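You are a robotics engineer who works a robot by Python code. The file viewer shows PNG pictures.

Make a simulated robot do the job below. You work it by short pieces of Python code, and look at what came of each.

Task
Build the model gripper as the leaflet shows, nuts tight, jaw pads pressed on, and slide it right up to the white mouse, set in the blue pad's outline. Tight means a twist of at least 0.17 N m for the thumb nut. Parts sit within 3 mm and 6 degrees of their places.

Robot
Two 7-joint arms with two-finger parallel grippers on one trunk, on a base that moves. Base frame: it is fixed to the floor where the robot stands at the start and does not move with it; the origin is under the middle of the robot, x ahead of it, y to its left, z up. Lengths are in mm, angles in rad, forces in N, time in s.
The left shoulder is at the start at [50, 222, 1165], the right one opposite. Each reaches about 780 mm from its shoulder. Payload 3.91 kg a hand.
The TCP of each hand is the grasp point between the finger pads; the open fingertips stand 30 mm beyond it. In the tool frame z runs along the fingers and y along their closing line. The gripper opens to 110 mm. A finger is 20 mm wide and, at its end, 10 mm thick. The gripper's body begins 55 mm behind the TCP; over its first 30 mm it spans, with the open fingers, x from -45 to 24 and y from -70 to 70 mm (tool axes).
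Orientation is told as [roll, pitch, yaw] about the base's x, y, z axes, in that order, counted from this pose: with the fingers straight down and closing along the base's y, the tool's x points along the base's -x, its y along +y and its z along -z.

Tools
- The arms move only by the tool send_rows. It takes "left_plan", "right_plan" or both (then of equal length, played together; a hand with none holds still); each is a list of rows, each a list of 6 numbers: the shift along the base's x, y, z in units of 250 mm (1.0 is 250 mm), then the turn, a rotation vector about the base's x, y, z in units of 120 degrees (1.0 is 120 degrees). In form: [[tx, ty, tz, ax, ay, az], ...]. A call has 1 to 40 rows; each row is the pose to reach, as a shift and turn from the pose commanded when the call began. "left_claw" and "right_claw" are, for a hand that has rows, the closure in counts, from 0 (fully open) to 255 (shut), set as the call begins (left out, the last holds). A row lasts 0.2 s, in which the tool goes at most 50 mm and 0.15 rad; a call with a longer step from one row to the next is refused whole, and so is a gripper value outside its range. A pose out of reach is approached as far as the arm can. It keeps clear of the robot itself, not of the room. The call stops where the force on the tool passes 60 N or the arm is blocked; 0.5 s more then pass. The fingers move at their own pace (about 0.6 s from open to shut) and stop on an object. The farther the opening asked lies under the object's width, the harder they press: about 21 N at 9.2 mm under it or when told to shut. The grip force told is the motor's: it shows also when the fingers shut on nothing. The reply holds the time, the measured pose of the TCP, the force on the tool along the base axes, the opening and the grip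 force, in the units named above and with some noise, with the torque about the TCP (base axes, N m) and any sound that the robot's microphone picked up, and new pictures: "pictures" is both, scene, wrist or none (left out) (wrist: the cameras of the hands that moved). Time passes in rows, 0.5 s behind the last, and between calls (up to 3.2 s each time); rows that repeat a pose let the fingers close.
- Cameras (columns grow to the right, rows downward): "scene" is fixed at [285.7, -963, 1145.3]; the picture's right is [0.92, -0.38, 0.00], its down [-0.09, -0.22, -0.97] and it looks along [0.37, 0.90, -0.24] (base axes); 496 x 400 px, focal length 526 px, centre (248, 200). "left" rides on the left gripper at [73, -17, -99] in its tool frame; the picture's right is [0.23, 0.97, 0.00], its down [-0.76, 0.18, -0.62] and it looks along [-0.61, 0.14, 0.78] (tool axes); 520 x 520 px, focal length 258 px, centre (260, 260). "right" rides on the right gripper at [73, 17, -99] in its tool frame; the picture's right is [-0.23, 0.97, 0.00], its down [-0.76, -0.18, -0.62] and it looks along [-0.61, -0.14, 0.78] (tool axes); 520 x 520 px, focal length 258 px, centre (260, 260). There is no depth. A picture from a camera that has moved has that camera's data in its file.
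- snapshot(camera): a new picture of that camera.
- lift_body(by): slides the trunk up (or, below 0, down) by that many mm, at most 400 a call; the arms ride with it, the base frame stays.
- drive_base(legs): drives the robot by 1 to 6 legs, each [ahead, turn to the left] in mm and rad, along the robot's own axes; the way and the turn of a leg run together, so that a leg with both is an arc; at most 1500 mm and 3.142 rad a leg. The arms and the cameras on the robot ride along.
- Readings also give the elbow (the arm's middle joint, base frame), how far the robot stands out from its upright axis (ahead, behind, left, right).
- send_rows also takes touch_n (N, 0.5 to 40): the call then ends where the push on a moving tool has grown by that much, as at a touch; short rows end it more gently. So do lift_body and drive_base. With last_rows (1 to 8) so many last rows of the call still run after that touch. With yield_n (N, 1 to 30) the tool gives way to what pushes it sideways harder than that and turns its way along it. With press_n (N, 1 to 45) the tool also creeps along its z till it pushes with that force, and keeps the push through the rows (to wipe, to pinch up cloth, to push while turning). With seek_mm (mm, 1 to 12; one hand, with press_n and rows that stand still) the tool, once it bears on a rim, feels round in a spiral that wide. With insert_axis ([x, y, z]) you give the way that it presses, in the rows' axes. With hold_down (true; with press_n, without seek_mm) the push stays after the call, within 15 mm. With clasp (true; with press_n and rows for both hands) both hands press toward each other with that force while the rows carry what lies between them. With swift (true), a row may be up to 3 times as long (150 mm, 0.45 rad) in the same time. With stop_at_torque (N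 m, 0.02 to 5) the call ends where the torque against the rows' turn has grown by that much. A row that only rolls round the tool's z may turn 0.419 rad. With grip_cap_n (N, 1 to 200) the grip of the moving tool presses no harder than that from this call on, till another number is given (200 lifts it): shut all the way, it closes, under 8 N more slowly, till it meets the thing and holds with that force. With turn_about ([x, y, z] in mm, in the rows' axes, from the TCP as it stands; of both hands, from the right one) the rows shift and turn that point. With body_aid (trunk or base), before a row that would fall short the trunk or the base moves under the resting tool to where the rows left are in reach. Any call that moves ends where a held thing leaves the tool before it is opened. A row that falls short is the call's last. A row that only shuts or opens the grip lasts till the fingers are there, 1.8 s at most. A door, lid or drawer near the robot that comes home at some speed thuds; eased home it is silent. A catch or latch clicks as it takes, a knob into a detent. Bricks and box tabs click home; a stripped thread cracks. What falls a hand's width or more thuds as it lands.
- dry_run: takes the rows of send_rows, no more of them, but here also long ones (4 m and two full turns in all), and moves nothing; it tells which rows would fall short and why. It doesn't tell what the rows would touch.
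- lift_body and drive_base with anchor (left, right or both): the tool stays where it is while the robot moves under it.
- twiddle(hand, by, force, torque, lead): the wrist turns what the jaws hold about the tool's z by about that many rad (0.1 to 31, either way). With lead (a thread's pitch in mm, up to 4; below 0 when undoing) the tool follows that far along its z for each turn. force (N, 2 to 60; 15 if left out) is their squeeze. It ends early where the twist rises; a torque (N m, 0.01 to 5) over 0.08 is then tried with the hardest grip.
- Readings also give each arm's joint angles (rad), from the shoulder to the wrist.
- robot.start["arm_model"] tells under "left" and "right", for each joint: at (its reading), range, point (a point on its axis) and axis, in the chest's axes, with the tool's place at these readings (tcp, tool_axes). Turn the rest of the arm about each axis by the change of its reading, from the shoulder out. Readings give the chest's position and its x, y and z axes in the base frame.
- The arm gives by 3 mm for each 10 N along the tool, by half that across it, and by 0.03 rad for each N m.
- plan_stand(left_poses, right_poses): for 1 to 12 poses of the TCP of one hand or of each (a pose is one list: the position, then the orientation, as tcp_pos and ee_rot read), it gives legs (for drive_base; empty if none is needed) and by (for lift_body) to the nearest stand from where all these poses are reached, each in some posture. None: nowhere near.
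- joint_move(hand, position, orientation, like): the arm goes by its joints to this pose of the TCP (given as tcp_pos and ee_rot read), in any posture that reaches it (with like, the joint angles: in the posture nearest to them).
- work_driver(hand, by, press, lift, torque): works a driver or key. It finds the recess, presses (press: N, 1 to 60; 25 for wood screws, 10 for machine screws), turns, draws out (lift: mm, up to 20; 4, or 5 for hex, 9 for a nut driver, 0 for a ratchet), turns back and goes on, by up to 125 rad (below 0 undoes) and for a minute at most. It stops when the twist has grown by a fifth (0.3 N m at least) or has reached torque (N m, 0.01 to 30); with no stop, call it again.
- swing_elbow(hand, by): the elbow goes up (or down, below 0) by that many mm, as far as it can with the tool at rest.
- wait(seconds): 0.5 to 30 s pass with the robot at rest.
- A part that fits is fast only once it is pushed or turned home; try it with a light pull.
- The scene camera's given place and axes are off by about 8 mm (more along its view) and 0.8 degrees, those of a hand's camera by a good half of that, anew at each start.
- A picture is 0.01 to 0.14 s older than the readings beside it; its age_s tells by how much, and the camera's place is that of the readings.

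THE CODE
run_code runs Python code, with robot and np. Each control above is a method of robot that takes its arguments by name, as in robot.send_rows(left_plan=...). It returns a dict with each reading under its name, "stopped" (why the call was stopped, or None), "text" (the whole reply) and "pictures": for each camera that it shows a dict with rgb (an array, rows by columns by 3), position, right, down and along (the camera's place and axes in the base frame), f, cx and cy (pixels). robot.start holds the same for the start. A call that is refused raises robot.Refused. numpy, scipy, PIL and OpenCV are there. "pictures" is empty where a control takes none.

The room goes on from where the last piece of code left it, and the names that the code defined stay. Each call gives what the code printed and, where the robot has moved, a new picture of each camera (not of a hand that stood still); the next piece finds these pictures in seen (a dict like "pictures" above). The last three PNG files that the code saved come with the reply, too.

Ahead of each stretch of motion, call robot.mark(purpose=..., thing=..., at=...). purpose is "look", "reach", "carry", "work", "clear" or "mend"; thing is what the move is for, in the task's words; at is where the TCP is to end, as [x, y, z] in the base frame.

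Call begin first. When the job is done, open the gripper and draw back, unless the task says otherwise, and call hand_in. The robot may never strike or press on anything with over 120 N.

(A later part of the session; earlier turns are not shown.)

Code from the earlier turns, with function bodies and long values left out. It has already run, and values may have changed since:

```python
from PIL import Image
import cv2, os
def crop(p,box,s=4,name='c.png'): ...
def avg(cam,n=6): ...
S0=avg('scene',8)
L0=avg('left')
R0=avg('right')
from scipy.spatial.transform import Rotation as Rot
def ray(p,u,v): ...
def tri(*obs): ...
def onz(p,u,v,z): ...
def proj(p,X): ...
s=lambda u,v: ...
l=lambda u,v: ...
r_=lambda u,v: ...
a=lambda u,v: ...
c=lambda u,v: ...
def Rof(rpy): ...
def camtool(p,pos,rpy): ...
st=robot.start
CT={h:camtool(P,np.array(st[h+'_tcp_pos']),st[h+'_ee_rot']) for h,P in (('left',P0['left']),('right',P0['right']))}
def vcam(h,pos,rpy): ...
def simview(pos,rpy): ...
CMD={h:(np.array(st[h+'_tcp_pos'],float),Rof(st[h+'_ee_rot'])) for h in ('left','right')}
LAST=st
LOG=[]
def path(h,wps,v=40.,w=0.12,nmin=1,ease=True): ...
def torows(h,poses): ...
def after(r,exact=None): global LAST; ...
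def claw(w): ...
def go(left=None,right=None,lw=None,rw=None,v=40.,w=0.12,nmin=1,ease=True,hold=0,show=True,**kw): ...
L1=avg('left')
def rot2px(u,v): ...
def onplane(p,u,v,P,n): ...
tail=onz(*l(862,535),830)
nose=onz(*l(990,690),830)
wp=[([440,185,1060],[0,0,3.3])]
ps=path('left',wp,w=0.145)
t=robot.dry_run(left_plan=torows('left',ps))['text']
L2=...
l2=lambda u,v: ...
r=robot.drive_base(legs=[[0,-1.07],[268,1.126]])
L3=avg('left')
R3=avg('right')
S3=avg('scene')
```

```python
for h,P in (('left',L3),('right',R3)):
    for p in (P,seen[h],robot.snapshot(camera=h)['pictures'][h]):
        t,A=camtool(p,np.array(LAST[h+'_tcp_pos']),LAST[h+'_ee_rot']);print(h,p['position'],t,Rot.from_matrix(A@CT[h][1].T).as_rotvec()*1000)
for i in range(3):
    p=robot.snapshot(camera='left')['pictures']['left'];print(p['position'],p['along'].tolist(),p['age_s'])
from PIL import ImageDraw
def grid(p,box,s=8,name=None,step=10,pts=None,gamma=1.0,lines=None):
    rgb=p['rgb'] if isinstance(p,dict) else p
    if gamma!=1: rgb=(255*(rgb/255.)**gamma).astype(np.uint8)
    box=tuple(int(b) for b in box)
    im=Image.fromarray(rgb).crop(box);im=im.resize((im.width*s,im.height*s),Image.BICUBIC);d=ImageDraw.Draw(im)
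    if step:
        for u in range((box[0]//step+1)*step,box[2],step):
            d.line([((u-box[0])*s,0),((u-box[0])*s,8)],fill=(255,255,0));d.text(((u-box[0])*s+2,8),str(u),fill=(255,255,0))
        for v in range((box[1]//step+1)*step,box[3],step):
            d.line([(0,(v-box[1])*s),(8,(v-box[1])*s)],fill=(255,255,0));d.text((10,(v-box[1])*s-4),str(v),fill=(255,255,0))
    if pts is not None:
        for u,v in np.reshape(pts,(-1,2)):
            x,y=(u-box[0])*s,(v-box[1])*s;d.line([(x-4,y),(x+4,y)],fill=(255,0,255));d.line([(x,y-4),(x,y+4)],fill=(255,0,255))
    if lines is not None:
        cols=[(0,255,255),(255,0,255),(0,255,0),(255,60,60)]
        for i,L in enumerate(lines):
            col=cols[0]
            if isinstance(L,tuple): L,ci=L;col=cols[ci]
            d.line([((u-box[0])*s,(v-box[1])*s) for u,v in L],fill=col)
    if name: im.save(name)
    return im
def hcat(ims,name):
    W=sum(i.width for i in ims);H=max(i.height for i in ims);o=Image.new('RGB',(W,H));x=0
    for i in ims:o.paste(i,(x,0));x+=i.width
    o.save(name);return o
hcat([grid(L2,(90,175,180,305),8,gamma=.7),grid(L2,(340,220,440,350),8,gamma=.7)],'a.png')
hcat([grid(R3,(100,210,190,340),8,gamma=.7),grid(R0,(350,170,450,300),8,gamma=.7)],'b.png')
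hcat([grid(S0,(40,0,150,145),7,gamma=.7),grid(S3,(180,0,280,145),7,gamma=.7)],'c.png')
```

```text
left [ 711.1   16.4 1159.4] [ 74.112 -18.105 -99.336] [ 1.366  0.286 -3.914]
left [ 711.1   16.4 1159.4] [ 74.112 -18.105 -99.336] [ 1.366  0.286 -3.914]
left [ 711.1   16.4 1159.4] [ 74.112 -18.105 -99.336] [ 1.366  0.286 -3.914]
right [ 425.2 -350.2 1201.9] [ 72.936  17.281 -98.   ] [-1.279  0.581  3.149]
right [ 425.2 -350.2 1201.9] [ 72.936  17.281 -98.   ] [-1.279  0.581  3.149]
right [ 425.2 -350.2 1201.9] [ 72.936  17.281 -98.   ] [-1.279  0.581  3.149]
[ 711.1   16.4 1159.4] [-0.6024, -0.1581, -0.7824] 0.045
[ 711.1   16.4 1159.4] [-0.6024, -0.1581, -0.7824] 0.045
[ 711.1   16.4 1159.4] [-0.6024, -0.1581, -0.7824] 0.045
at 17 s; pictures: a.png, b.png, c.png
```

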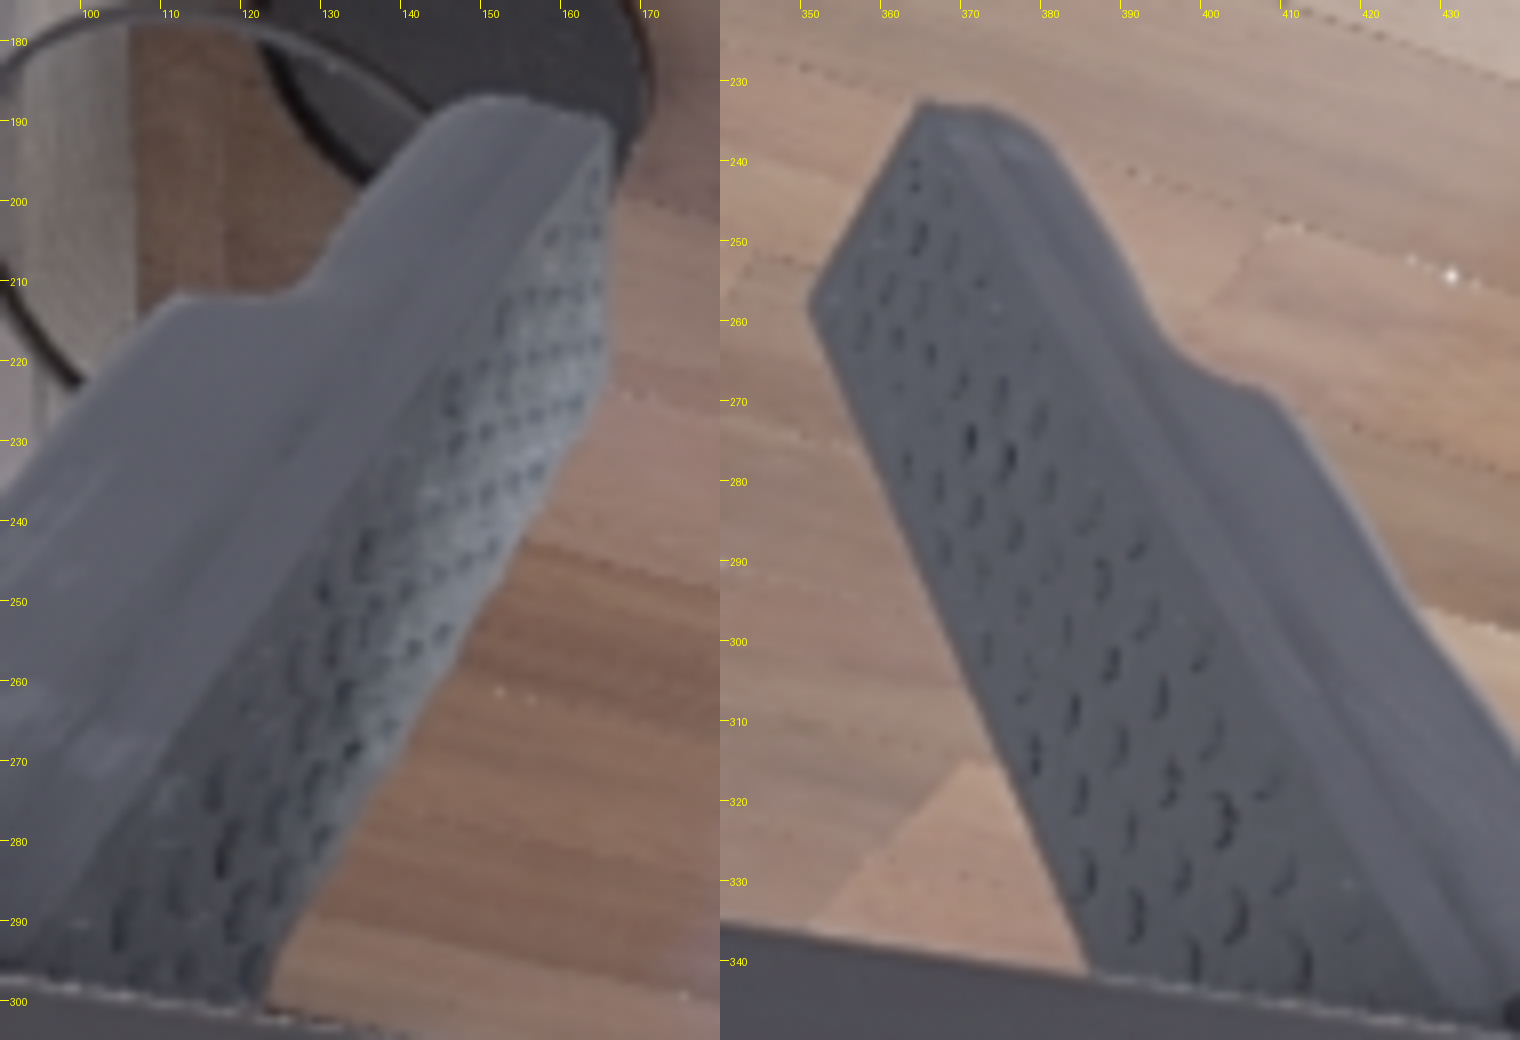

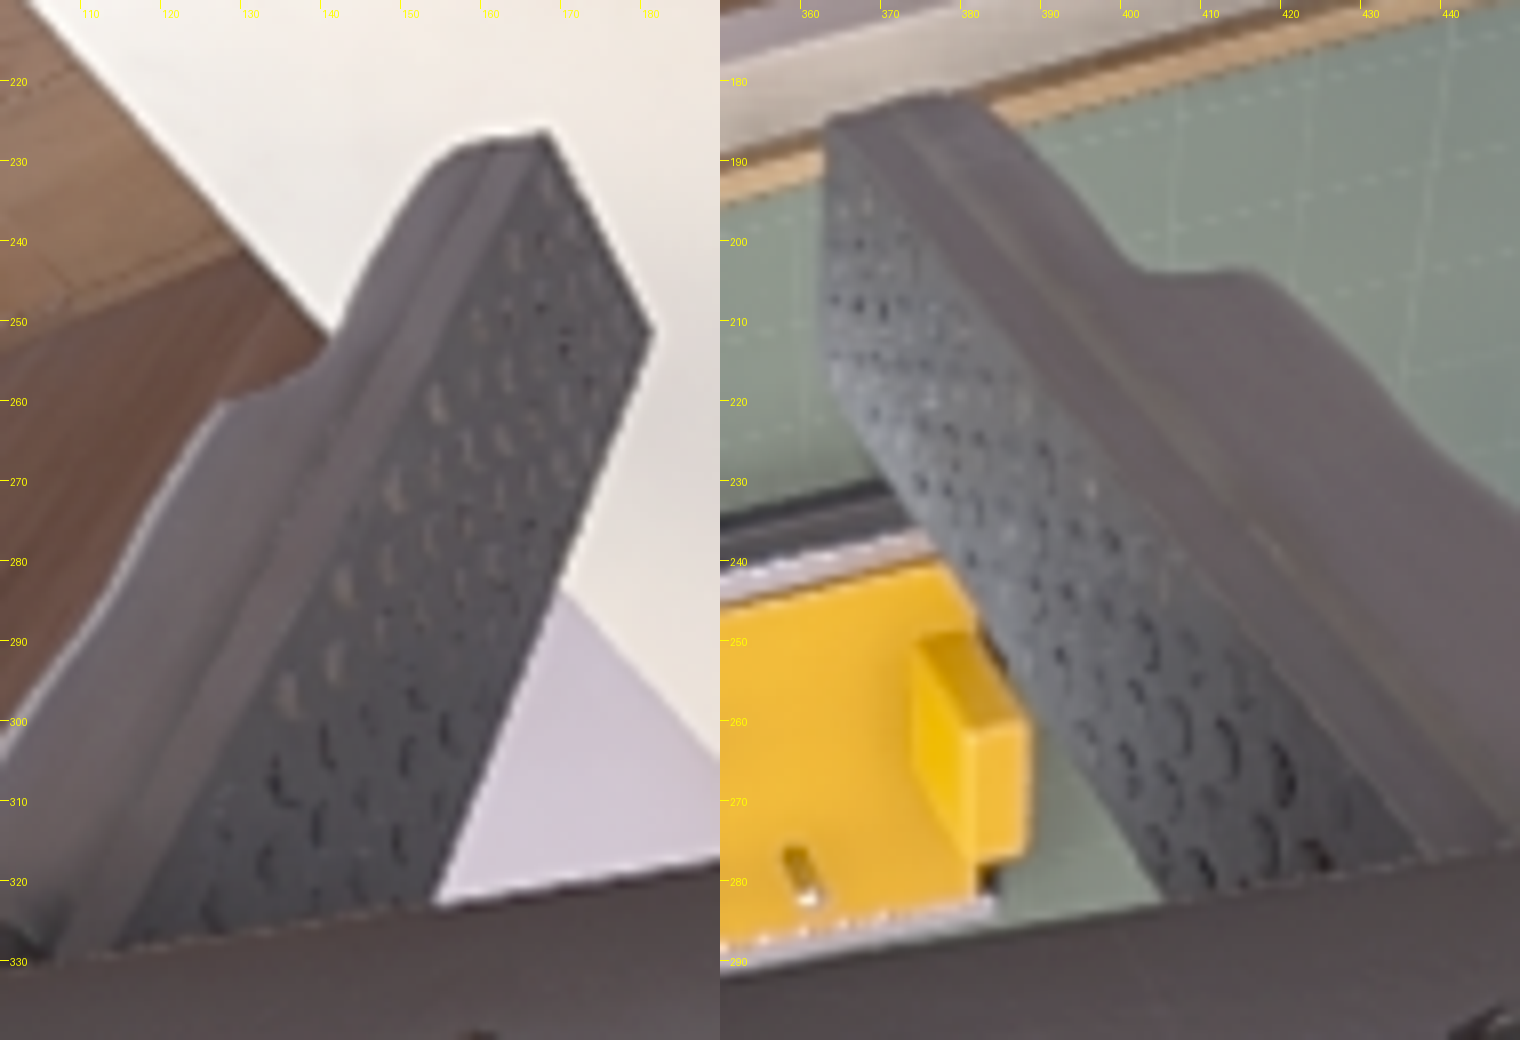

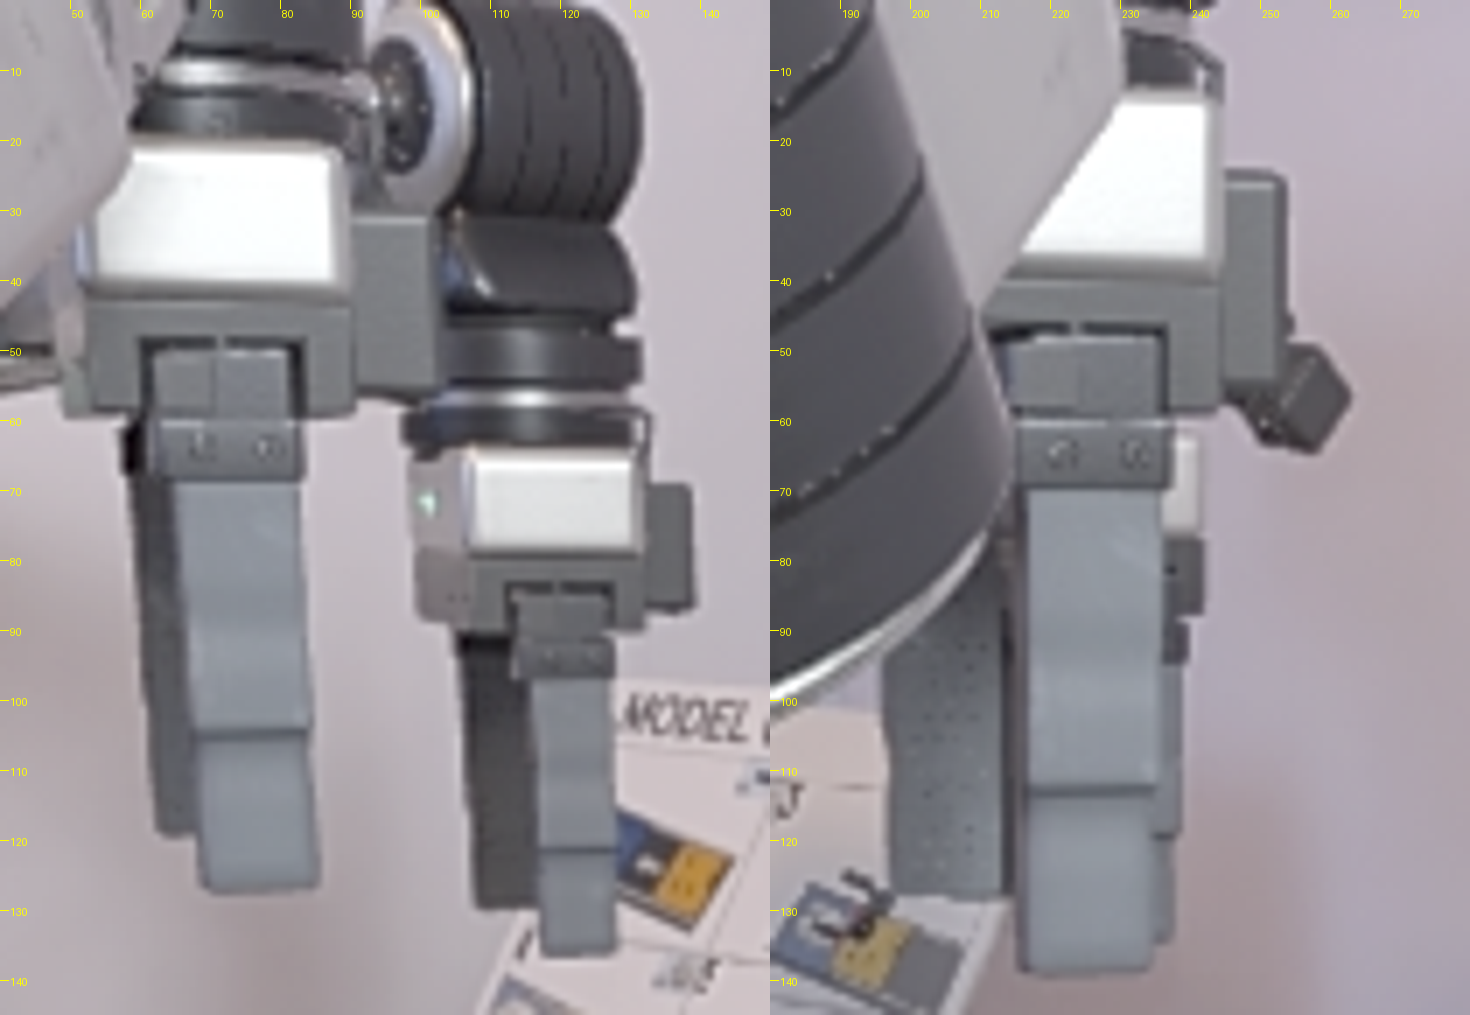

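```python
from scipy.optimize import least_squares
def pose_of(r,h): return np.array(r[h+'_tcp_pos'],float),Rof(r[h+'_ee_rot'])
V={}
def addview(n,h,p,r): V[n]=dict(h=h,rgb=p['rgb'],pose=pose_of(r,h),w=r[h+'_width'],raw=p,d=np.zeros(6))
addview('L0','left',L0,st);addview('R0','right',R0,st);addview('L1','left',L1,LOG[0]);addview('L2','left',L2,LOG[1]);addview('L3','left',L3,LOG[2]);addview('R3','right',R3,LOG[2])
V['S0']=dict(h='scene',rgb=S0['rgb'],pose=(np.zeros(3),np.eye(3)),d=np.zeros(6))
def ortho(A): u,_,vt=np.linalg.svd(A);return u@vt
NOM={'left':(np.array([73.,-17.3,-99]),ortho(CT['left'][1])),'right':(np.array([73.,17.3,-99]),ortho(CT['right'][1])),
     'scene':(S0['position'],ortho(np.stack([S0['right'],S0['down'],S0['along']],1)))}
CAL={h:np.zeros(7) for h in NOM}
def cam(n,cal=None,d=None):
    v=V[n] if isinstance(n,str) else n;h=v['h'];c=(cal or CAL)[h];d=v['d'] if d is None else d
    p,R=v['pose'];p=p+d[:3];R=Rot.from_rotvec(d[3:]/1000).as_matrix()@R
    t,A=NOM[h];B=R@Rot.from_rotvec(c[3:6]/1000).as_matrix()@A
    f,cx,cy=(526.,248.,200.) if h=='scene' else (258.1,260.,260.)
    return dict(position=p+R@(t+c[:3]),right=B[:,0],down=B[:,1],along=B[:,2],f=f+c[6],cx=cx,cy=cy,rgb=v.get('rgb'))
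OBS={}
def ob(n,sc,off,**kw):
    for k,(u,v) in kw.items(): OBS[(n,k)]=(off[0]+u/sc,off[1]+v/sc)
ob('L3',3,(0,0),pinion=(436,505),nutF=(843,33),nutR=(1442,815),atip=(1270,555),ahf=(1243,514),ahn=(1208,581),atf=(1147,517),atn=(1135,546),studF=(1077,472),studN=(1027,591),pin=(983,449),cG=(1515,130),bRF=(873,280),bRN=(800,611),blN=(1465,726),leaf=(236,325),gpin=(1334,84))
ob('R3',3,(0,0),nutR=(732,473),padR=(754,597),atip=(1157,545),ahn=(1194,494),ahf=(1203,553),atn=(1286,479),atf=(1288,504),studN=(1451,410),studF=(1439,516),pin=(1523,480),ghub=(1486,667),bhub=(927,851),cB=(1117,783),cP=(1131,821),blN=(833,549),blF=(905,734),mNR=(632,443),mFR=(877,896))
ob('L0',4,(0,130),padL=(1184,280),pinion=(1122,368),atip=(92,338),ahn=(143,309),ahf=(175,386),atn=(268,349),atf=(278,382),mNL=(1278,100),nutF=(740,664),ghub=(612,682),studN=(355,372),bRF=(678,550))
ob('R0',4,(160,150),padL=(1385,160),pinion=(1311,248),atip=(488,522),ahn=(524,490),ahf=(538,539),atn=(608,487),atf=(613,508),padR=(77,527),studN=(720,482),blN=(160,494))
ob('L2',3,(0,0),padL=(982,220),pinion=(1069,88),mNL=(868,370),bRN=(1419,331))
ob('S0',4,(110,190),padL=(151,107),pinion=(228,120),atip=(610,318),mNL=(42,143),nutF=(622,135),ghub=(730,171),padR=(731,533),studN=(447,175),studF=(542,164),pin=(510,156),blN=(645,490),blF=(942,426),mNR=(520,683),mFR=(1370,465),nutR=(538,555),bhub=(1195,408),cG=(890,261),cB=(964,294),cP=(1029,277))
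OBS[('S0','leaf')]=(80+692/7,85+905/7);OBS[('L0','leaf')]=(310+45/5,210+210/5);OBS[('L1','leaf')]=(145.5,1.2)
OBS[('L1','mFL')]=(110,141.5);OBS[('S0','mFL')]=(110+600/4,190+76/4)
FING=[('left',(10,-55,30),(166.3,190.5)),('left',(-10,-55,30),(166.0,222.5)),('left',(10,55,30),(365.2,232.2)),('left',(-10,55,30),(350.8,258.2)),
      ('right',(10,-55,30),(168.3,226.2)),('right',(-10,-55,30),(181.8,251.3)),('right',(10,55,30),(363.1,185.0)),('right',(-10,55,30),(362.8,217.0))]
def toolcam(h,cal=None): return cam(dict(h=h,pose=(np.zeros(3),np.eye(3)),d=np.zeros(6)),cal)
PT={}
EXTRA=[]
def BA(fw=0.6,verbose=True):
    names=sorted({k for n,k in OBS if sum(1 for n2,k2 in OBS if k2==k)>1})
    for k in names:
        if k not in PT: PT[k]=tri(*[(cam(n),*uv) for (n,k2),uv in OBS.items() if k2==k])[0]
    vs=[n for n in V if V[n]['h']!='scene' and any(a==n for a,b in OBS)]
    hs=['left','right','scene']
    x0=np.r_[np.concatenate([CAL[h] for h in hs]),np.concatenate([V[n]['d'] for n in vs]),np.concatenate([PT[k] for k in names])]
    def un(x):
        cal={h:x[7*i:7*i+7] for i,h in enumerate(hs)};o=21
        ds={n:x[o+6*i:o+6*i+6] for i,n in enumerate(vs)};o+=6*len(vs)
        return cal,ds,{k:x[o+3*i:o+3*i+3] for i,k in enumerate(names)}
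    keys=[k for k in OBS if k[1] in names]
    def res(x):
        cal,ds,P=un(x);C={n:cam(n,cal,ds.get(n)) for n in set(a for a,b in keys)}
        out=[(proj(C[n],P[k])-OBS[(n,k)])/0.4 for n,k in keys]
        T={h:toolcam(h,cal) for h in hs[:2]}
        out+=[(proj(T[h],X)-uv)/fw for h,X,uv in FING]
        out+=[cal[h]/np.r_[[5]*3,[10]*3,0.3] for h in hs[:2]]+[cal['scene']/np.r_[[10]*3,[15]*3,.5]]
        out+=[ds[n]/np.r_[[.25]*3,[1.5]*3] for n in vs]
        out+=[np.atleast_1d(f(P,cal,C)) for f in EXTRA]
        return np.concatenate(out)
    so=least_squares(res,x0,loss='soft_l1',f_scale=1.5)
    cal,ds,P=un(so.x);CAL.update(cal);PT.update(P)
    for n in vs: V[n]['d']=ds[n]
    e=res(so.x);E=e[:2*len(keys)].reshape(-1,2)*.4
    sd=np.sqrt(np.diag(np.linalg.inv(so.jac.T@so.jac)))
    if verbose:
        print('rms',np.sqrt((E**2).mean()),'big',[(k,x.round(1)) for k,x in zip(keys,E) if np.abs(x).max()>0.9])
        print('fing',(e[2*len(keys):2*len(keys)+2*len(FING)]*fw).round(1))
        for i,h in enumerate(hs): print(h,CAL[h].round(2),sd[7*i:7*i+7].round(2))
BA(fw=100);BA()
for k,v in PT.items(): print(k,v.round(1))
```

```text
rms 0.28725073905299187 big [(('L3', 'studN'), array([0.5, 1. ])), (('R3', 'atip'), array([-1.1, -0.9]))]
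fing [ 0.6 -0.6  0.8  0.7  0.4 -0.8 -0.5  0.3 -3.4  1.2 -2.7  2.4 -7.6  1.3 -7.1  1.6]
left [-0.   -2.31  3.89  9.81  1.26  5.1   0.01] [1.2  0.84 1.64 2.13 3.34 2.28 0.3 ]
right [ 1.61  0.79 -2.85  0.01  4.33  4.36 -0.02] [1.74 1.98 2.27 3.28 4.29 2.66 0.3 ]
scene [ -1.68 -18.53   4.94  -6.96  -0.2   -6.26  -0.02] [2.78 3.26 3.76 2.55 4.06 2.58 0.5 ]
rms 0.2962218491440522 big [(('R3', 'atip'), array([-1. , -0.9])), (('R0', 'studN'), array([ 1. , -0.4]))]
fing [ 0.  -0.5  0.3  0.9  0.3 -0.5 -0.6  0.7  0.  -0.2  0.5  1.5 -0.2 -0.8 -0.5  0.3]
left [-0.2  -2.07  4.17 10.47  2.43  4.58 -0.02] [0.46 0.35 0.41 1.42 1.93 1.77 0.29]
right [ 0.43 -3.6  -1.32 -5.36  4.85 -0.14 -0.13] [0.47 0.43 0.51 2.1  2.48 1.81 0.31]
scene [ -0.05 -20.81   1.55  -4.74  -1.44  -4.34  -0.01] [2.   2.87 3.17 2.33 3.85 2.   0.5 ]
ahf [ 645.6 -202.1  821.1]
ahn [ 614.2 -204.9  819.9]
atf [ 634.  -162.8  822.1]
atip [ 631.8 -225.6  819.9]
atn [ 620.9 -164.1  821.5]
bRF [686.7 -20.9 817.8]
bRN [551.7 -29.3 813.9]
bhub [ 806.7 -387.1  814.4]
blF [ 700.3 -375.2  820.7]
blN [ 576.3 -379.8  820. ]
cB [ 787.  -259.   819.1]
cG [ 778.3 -212.9  820. ]
cP [ 824.  -253.8  819.5]
ghub [779.9 -50.3 815. ]
leaf [609.6 216.9 804. ]
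mFL [809.6 180.5 805.7]
mFR [ 850.  -434.5  803.4]
mNL [460.9 160.9 808.2]
mNR [ 497.9 -456.1  805.5]
nutF [746.3   8.9 821.6]
nutR [ 522.8 -412.8  821.8]
padL [519.6 146.8 824.6]
padR [ 585.  -426.5  823.8]
pin [647.3 -75.4 845.9]
pinion [560.9 137.2 816.3]
studF [ 649.2 -111.9  851. ]
studN [ 600.1 -114.9  852.9]
at 17 s; pictures: none, as the robot has not moved
```

```python
C={n:cam(n) for n in V}
A=onz(C['L2'],310/3,210/3,0);B=onz(C['L2'],322/3,630/3,0);print('left baseboard',A,B,onz(C['L0'],430,110,0),onz(C['L0'],484,5,0),onz(C['S0'],80,395,0))
n=np.cross(A-B,[0,0,1]);n/=np.linalg.norm(n)
for v in (10,50,90): print('corner',onplane(C['S0'],188.3+v*0.025,v,A+np.array([0,14,0]),n))
print('table far',onz(C['S0'],470,315,796),onz(C['S0'],495,329,796),onz(C['L1'],135,152,796),onz(C['S0'],230,194,796))
print('table corner',tri((C['R3'],266/3,579/3),(C['R0'],45,262)), onz(C['S0'],74,183,796))
def ortho_img(c,z,x0,x1,y0,y1,s=2,gamma=1):
    xs=x1-(np.arange(int((x1-x0)*s))+.5)/s;ys=y1-(np.arange(int((y1-y0)*s))+.5)/s
    X=np.stack(np.meshgrid(xs,ys,indexing='ij')+[np.full((len(xs),len(ys)),z)] if isinstance(np.meshgrid(xs,ys),list) else list(np.meshgrid(xs,ys,indexing='ij'))+[np.full((len(xs),len(ys)),z)],-1)
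    uv=(proj(c,X)-.5).astype(np.float32)
    im=cv2.remap(c['rgb'],uv[...,0],uv[...,1],cv2.INTER_CUBIC)
    im=Image.fromarray((255*(im/255.)**gamma).astype(np.uint8));d=ImageDraw.Draw(im)
    stp=50 if s<4 else 10
    for x in range(int(np.ceil(x0/stp)*stp),int(x1),stp): d.line([(0,(x1-x)*s),(8,(x1-x)*s)],fill=(255,255,0));d.text((10,(x1-x)*s-5),str(x),fill=(255,255,0))
    for y in range(int(np.ceil(y0/stp)*stp),int(y1),stp): d.line([((y1-y)*s,0),((y1-y)*s,8)],fill=(255,255,0));d.text(((y1-y)*s+2,8),str(y),fill=(255,255,0))
    return im
ortho_img(C['L3'],818,440,880,-480,220).save('a.png');ortho_img(C['R3'],816,440,880,-480,220).save('b.png')
g=S0['rgb'].astype(float);g=np.clip((g-g[20:200,200:480].mean((0,1)))*3+128,0,255).astype(np.uint8)
grid(g,(150,0,496,350),4,'c.png')
```

```text
left baseboard [262.417 734.097   0.   ] [-326.742  703.528    0.   ] [397.421 735.428   0.   ] [102.772 721.743   0.   ] [379.499 797.016   0.   ]
corner [ 814.447  776.739 1334.792]
corner [ 814.756  776.755 1208.34 ]
corner [ 815.077  776.772 1077.32 ]
table far [ 864.718 -455.231  796.   ] [ 863.986 -501.542  796.   ] [825.295 211.162 796.   ] [813.641 401.377 796.   ]
table corner (array([ 489.663, -675.309,  802.727]), array([0.404, 0.404])) [410.944 727.447 796.   ]
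at 17 s; pictures: a.png, b.png, c.png
```

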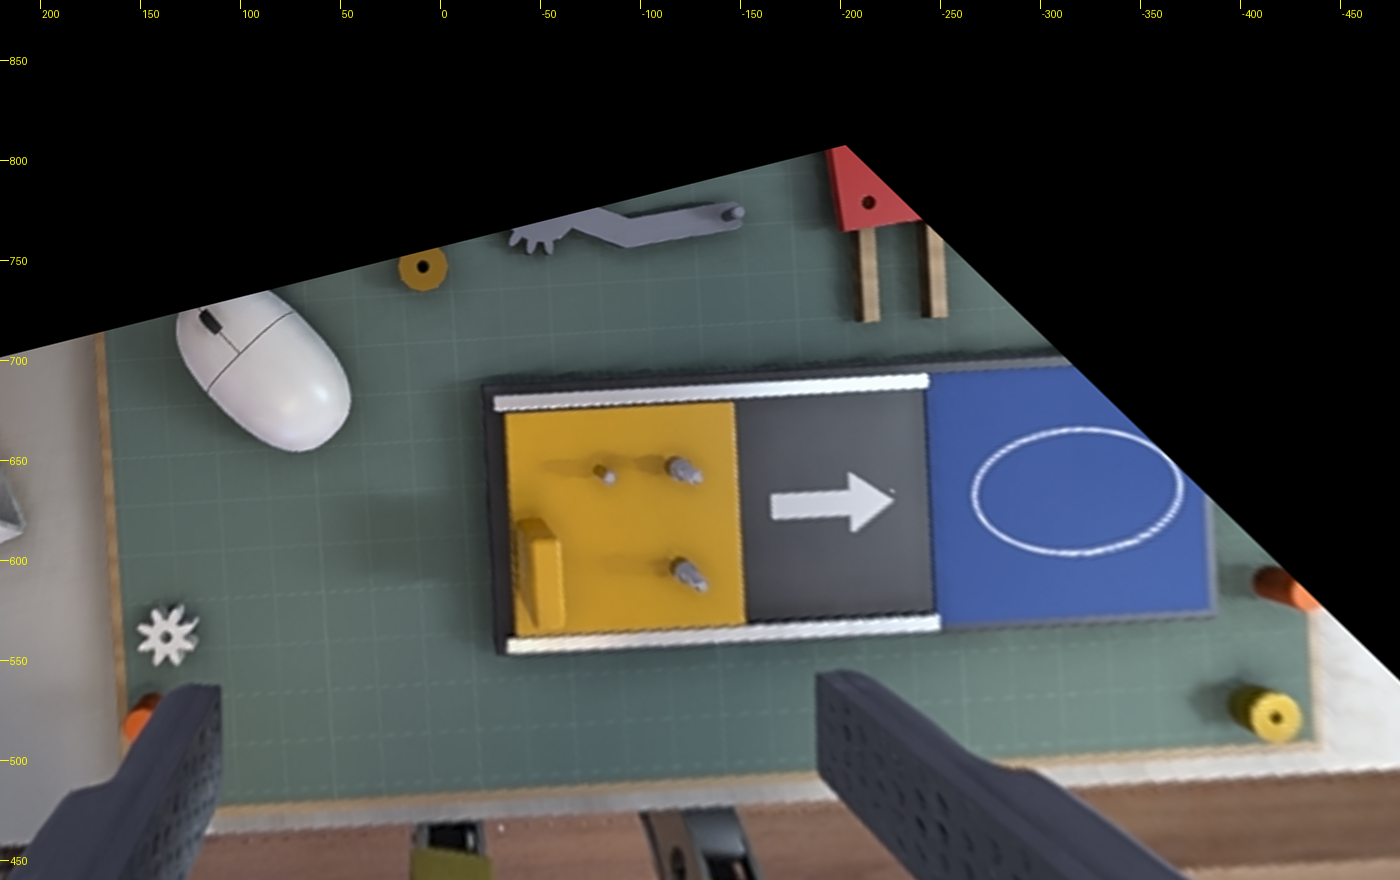

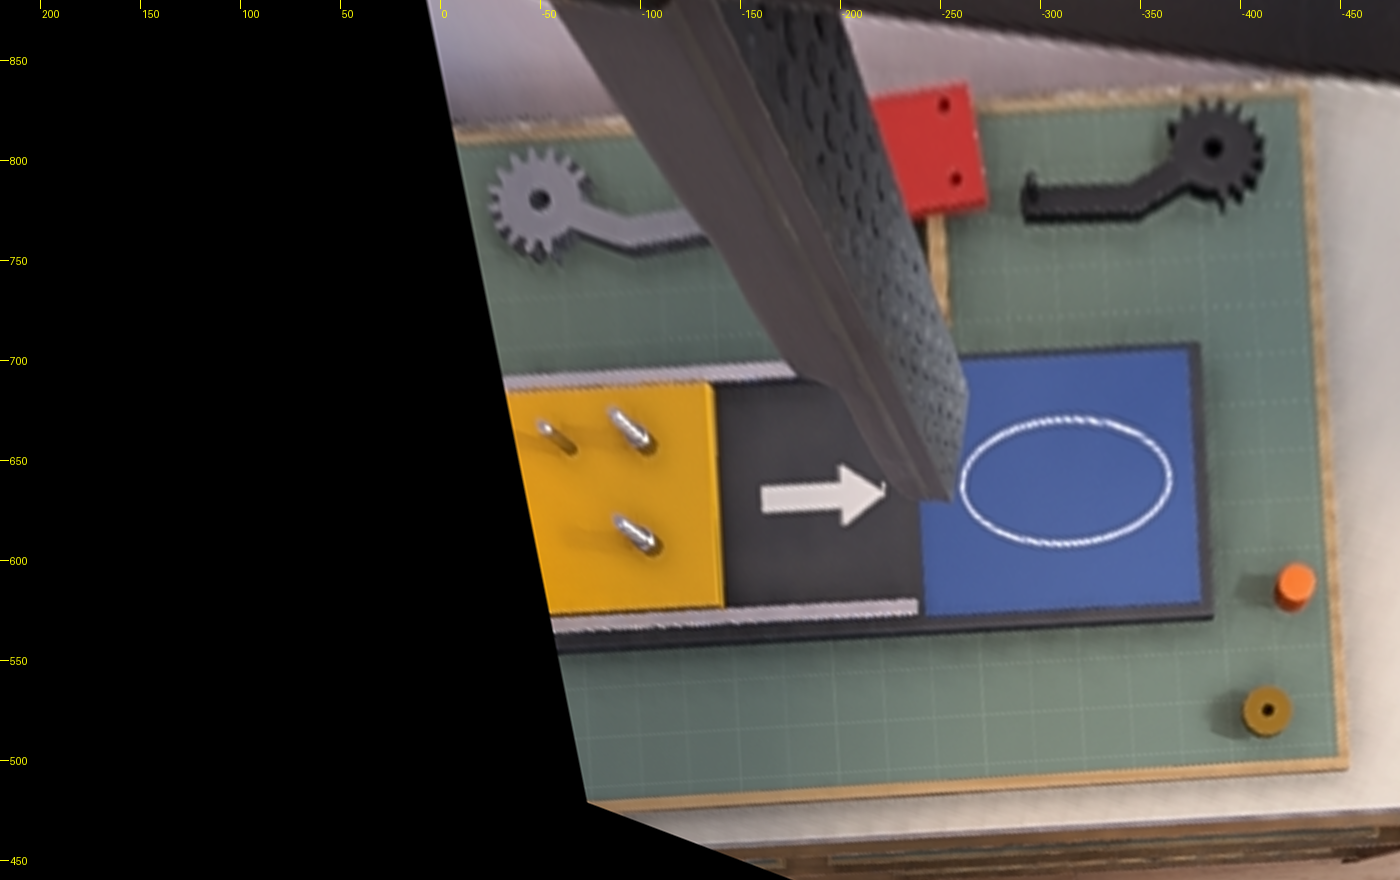

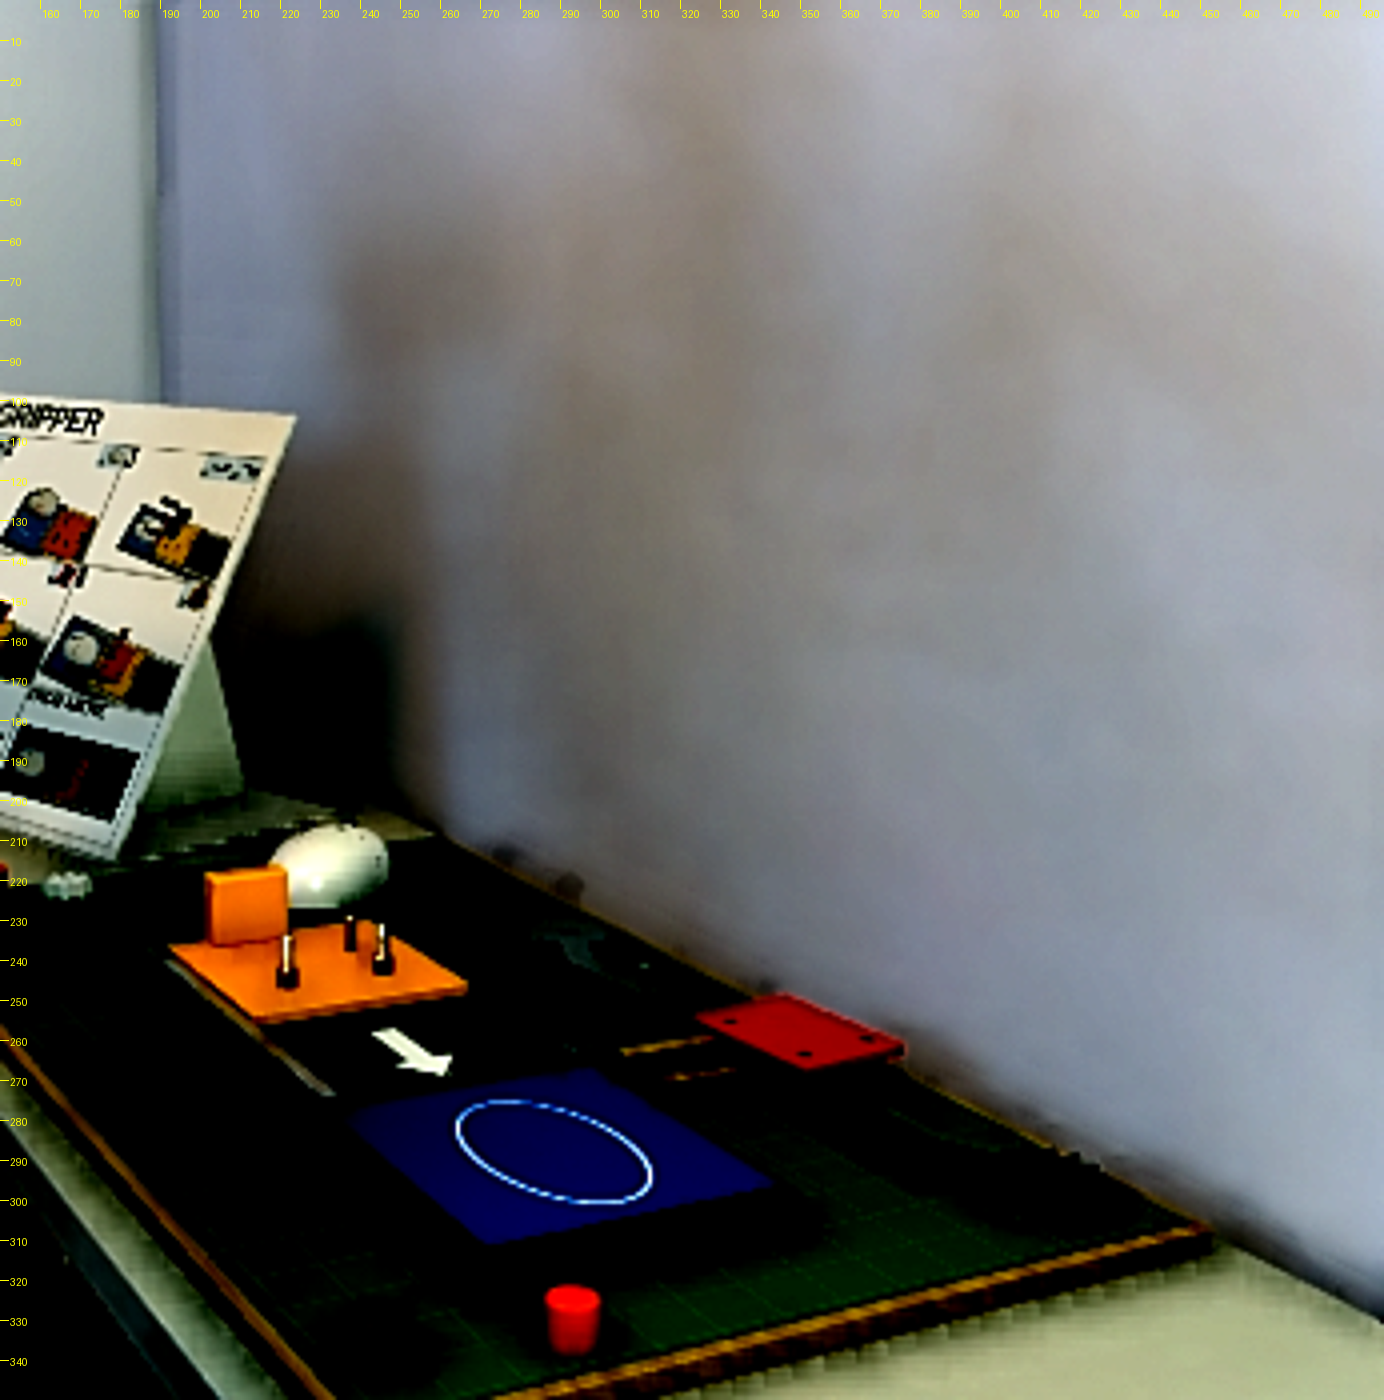

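```python
from scipy import ndimage as ndi
def contour(c,seed,fn,box=60,up=4):
    u,v=map(int,seed);H,W=c['rgb'].shape[:2];b=(max(u-box,0),max(v-box,0),min(u+box,W),min(v+box,H))
    im=cv2.resize(c['rgb'][b[1]:b[3],b[0]:b[2]].astype(np.float32),None,fx=up,fy=up,interpolation=cv2.INTER_CUBIC)
    m=ndi.binary_fill_holes(fn(im));lab,n=ndi.label(m);k=lab[int((seed[1]-b[1])*up),int((seed[0]-b[0])*up)]
    cs,_=cv2.findContours((lab==k).astype(np.uint8),cv2.RETR_EXTERNAL,cv2.CHAIN_APPROX_NONE)
    q=(max(cs,key=len)[:,0,:]+.5)/up+b[:2]
    return q[(q[:,0]>1)&(q[:,1]>1)&(q[:,0]<W-1)]
cl3=contour(C['L3'],(195,60),lambda i:ndi.binary_closing((i[...,0]>95)&(i[...,0]>i[...,1]-8),iterations=5),70);cl3=cl3[cl3[:,1]>4]
cl0=contour(C['L0'],(228,280),lambda i:(i[...,0]>95)&(i[...,0]>i[...,1]-5),32)
def hull(q): return cv2.convexHull(q.astype(np.float32))[:,0,:]
def near_hull(q): 
    h=cv2.convexHull(q.astype(np.float32));return q[[abs(cv2.pointPolygonTest(h,tuple(map(float,p)),True))<.5 for p in q]]
cl3=near_hull(cl3)[::6];cl0=near_hull(cl0)[::4]
cs0=np.array([[225,125],[245,95],[280,72],[325,63],[365,68],[395,92],[407,130]])/6+[180,195]
def ell_res(x):
    out=[]
    M=np.diag(1/x[3:6])@Rot.from_euler('z',-x[6]).as_matrix()
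    for c,q in ((C['L3'],cl3),(C['L0'],cl0),(C['S0'],cs0)):
        for u,v in q:
            o,d=ray(c,u,v);o=M@(o-x[:3]);d=M@d;d/=np.linalg.norm(d)
            out.append((np.linalg.norm(o-(o@d)*d)-1)*35)
    return np.array(out)
so=least_squares(ell_res,[700,85,818,48,28,22,.7]);print(so.x,np.std(so.fun));MOUSE=so.x
J=tri((C['L3'],180,38),(C['L0'],233,130+665/4));Wl=tri((C['L3'],497/3,37/3),(C['L0'],962/4,130+690/4),(C['S0'],180+342/6,195+64/6));print(J,Wl)
a_=onz(C['L3'],490/3,170/3,822);b_=onz(C['L3'],628/3,59/3,822);print(a_,b_,np.arctan2(*(a_-b_)[1::-1])-np.pi/2,np.linalg.norm(a_-b_))
# outline
def samp(c,uv,ch=None):
    im=c['rgb'].astype(np.float32);im=im.mean(2) if ch is None else im@np.array(ch,np.float32)
    uv=np.asarray(uv);return ndi.map_coordinates(im,[uv[...,1]-.5,uv[...,0]-.5],order=3,mode='nearest')
th=np.linspace(0,2*np.pi,90,endpoint=False)
def ell(x,th,dr=0):
    R=Rot.from_euler('z',x[5]).as_matrix()
    return np.stack([(x[4]+dr)*np.cos(th),(x[3]+dr)*np.sin(th),0*th+0*dr],-1)@R.T+x[:3]
x=np.array([637,-316,820.5,52,31,.057]);ridge={}
for n in ('L3','R3','R0','S0'):
    dr=np.linspace(-5,5,101)[None,:];uv=proj(C[n],ell(x,th[:,None],dr));I=samp(C[n],uv,[1,0,0]);w=np.clip(I-(I.min(1,keepdims=True)+I.max(1,keepdims=True))/2,0,None)
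    q=(uv*w[...,None]).sum(1)/w.sum(1)[:,None];ridge[n]=q[q[:,0]<514]
    X=np.array([onz(C[n],u,v,820.5) for u,v in ridge[n]]);print(n,cv2.fitEllipse(X[:,:2].astype(np.float32)))
hcat([grid(C['L3'],(135,0,245,110),6,pts=cl3),grid(C['L0'],(200,250,265,315),10,pts=cl0)],'a.png')
hcat([grid(C['S0'],(205,195,260,235),12),grid(C['L1'],(0,0,70,100),6)],'b.png')
```

```text
[698.075  87.779 820.377  52.58   30.174  25.393   0.777] 0.7827737903959574
(array([704.104,  93.253, 842.98 ]), array([0.845, 0.845])) (array([718.638, 107.832, 841.022]), array([0.073, 0.24 , 0.274]))
[685.104 114.849 822.   ] [724.063  73.005 822.   ] 0.7497047700205717 57.17312961644242
L3 ((634.8851928710938, -316.2807312011719), (61.16078186035156, 102.35770416259766), 3.382660150527954)
R3 ((636.6838989257812, -313.4482421875), (61.307865142822266, 102.33455657958984), 3.057124614715576)
R0 ((637.8050537109375, -313.93157958984375), (61.00851058959961, 102.28729248046875), 2.8601267337799072)
S0 ((636.0983276367188, -312.7087097167969), (60.87691116333008, 102.80464172363281), 3.2883386611938477)
at 17 s; pictures: a.png, b.png
```

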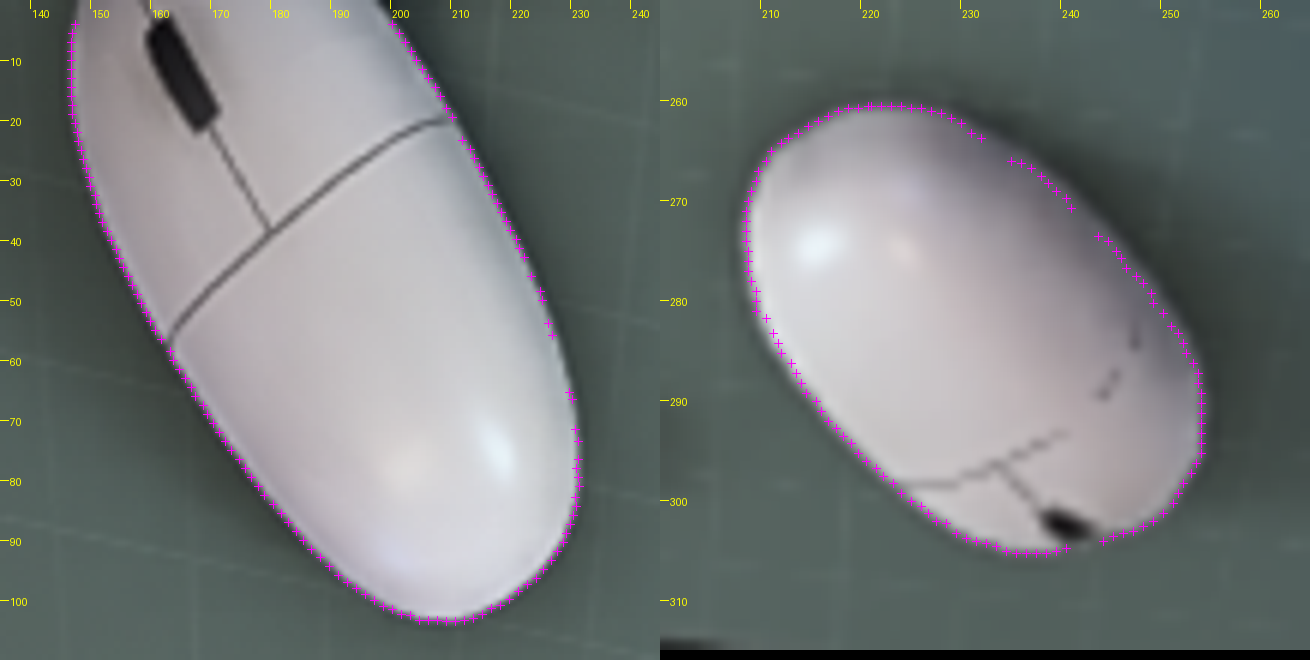

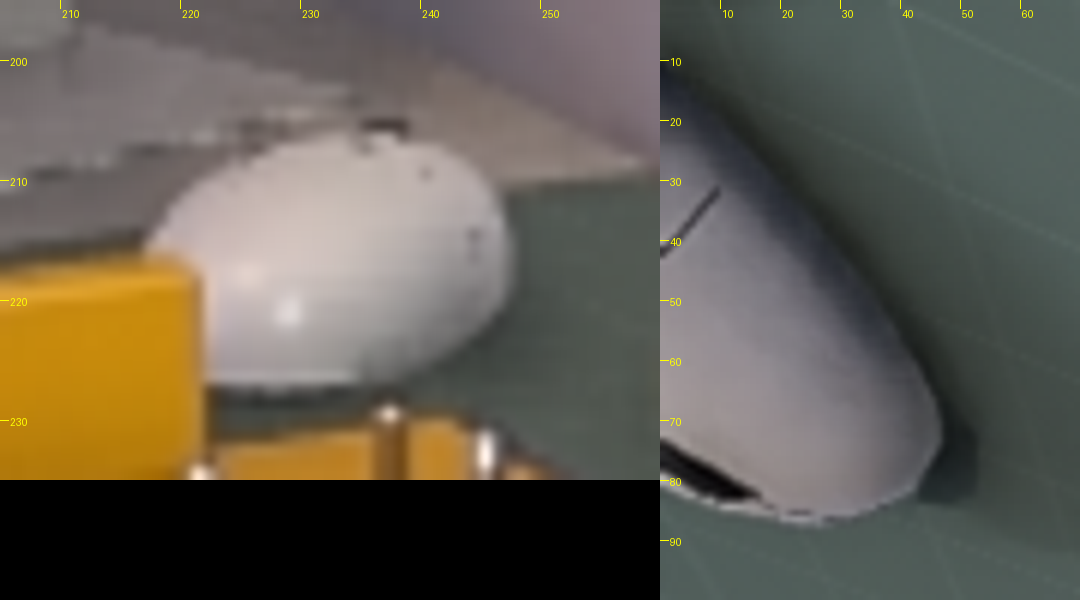

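```python
def brief(r,hs=('left','right')):
    for h in hs:
        p,R=pose_of(r,h)
        print(h,p,r[h+'_ee_rot'],'err',(p-CMD[h][0]).round(1),(Rot.from_matrix(R@CMD[h][1].T).as_rotvec()*1000).round(0),'F',r[h+'_ft_force'],'T',r[h+'_ft_torque'],'w',r[h+'_width'],r[h+'_finger_force'],'j7',r[h+'_joint angles'][6])
    skip=('time_s','left_tcp','left_ee','left_ft_force:','left_ft_torque:','left_width','left_finger','left_joint','left_elbow','right_tcp','right_ee','right_ft_force:','right_ft_torque:','right_width','right_finger','right_joint','right_elbow','trunk','robot x','stands','chest axes')
    print('  t',r['time_s'],' | '.join(x for x in r['text'].split('\n') if not x.startswith(skip)))
def dry(left=None,right=None,**kw):
    W={h:x for h,x in (('left',left),('right',right)) if x is not None}
    n=max(len(path(h,x,**kw)) for h,x in W.items())
    t=robot.dry_run(**{h+'_plan':torows(h,path(h,x,nmin=n,**kw)) for h,x in W.items()})['text'];print(n,t);return t.startswith('every')
def look(n,h,k=5):
    addview(n,h,avg(h,k),LAST);return cam(n)
HD=0.054
ym=np.pi+0.77
ok=dry(left=[([697.3,86.8,905],[0,0,ym]),([697.3,86.8,841],[0,0,ym]),([690,50,930],[0,0,ym-.2]),([638,-290,930],[0,0,1.8]),([636,-314,856],[0,0,np.pi/2+HD])],w=.145)
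robot.mark(purpose='reach',thing='white mouse',at=[697,87,841])
r=go(left=[([697.3,86.8,905],[0,0,ym])],lw=84,show=False);brief(r,['left'])
c=look('L4','left');grid(c,(60,60,460,360),4,'a.png',step=20,pts=proj(c,[J[0],Wl[0],PT['nutF'],PT['pinion'],PT['padL'],PT['studN'],PT['studF']]))
```

```text
26 every row is in reach
left [696.1  88.  904.3] [-0.002, -0.002, -2.375] err [-1.2  1.2 -0.7] [ 0.  3. -3.] F [0.6, 0.4, 0.2] T [-0.04, -0.02, -0.03] w 84.2 0.2 j7 1.569
  t 19.0 left joints allow a turn about the tool's z of: [4.538, -1.396] | chest position: [178.0, -127.5, 1165.8] | stops so far: 1
at 19 s; pictures: scene, left, a.png
```

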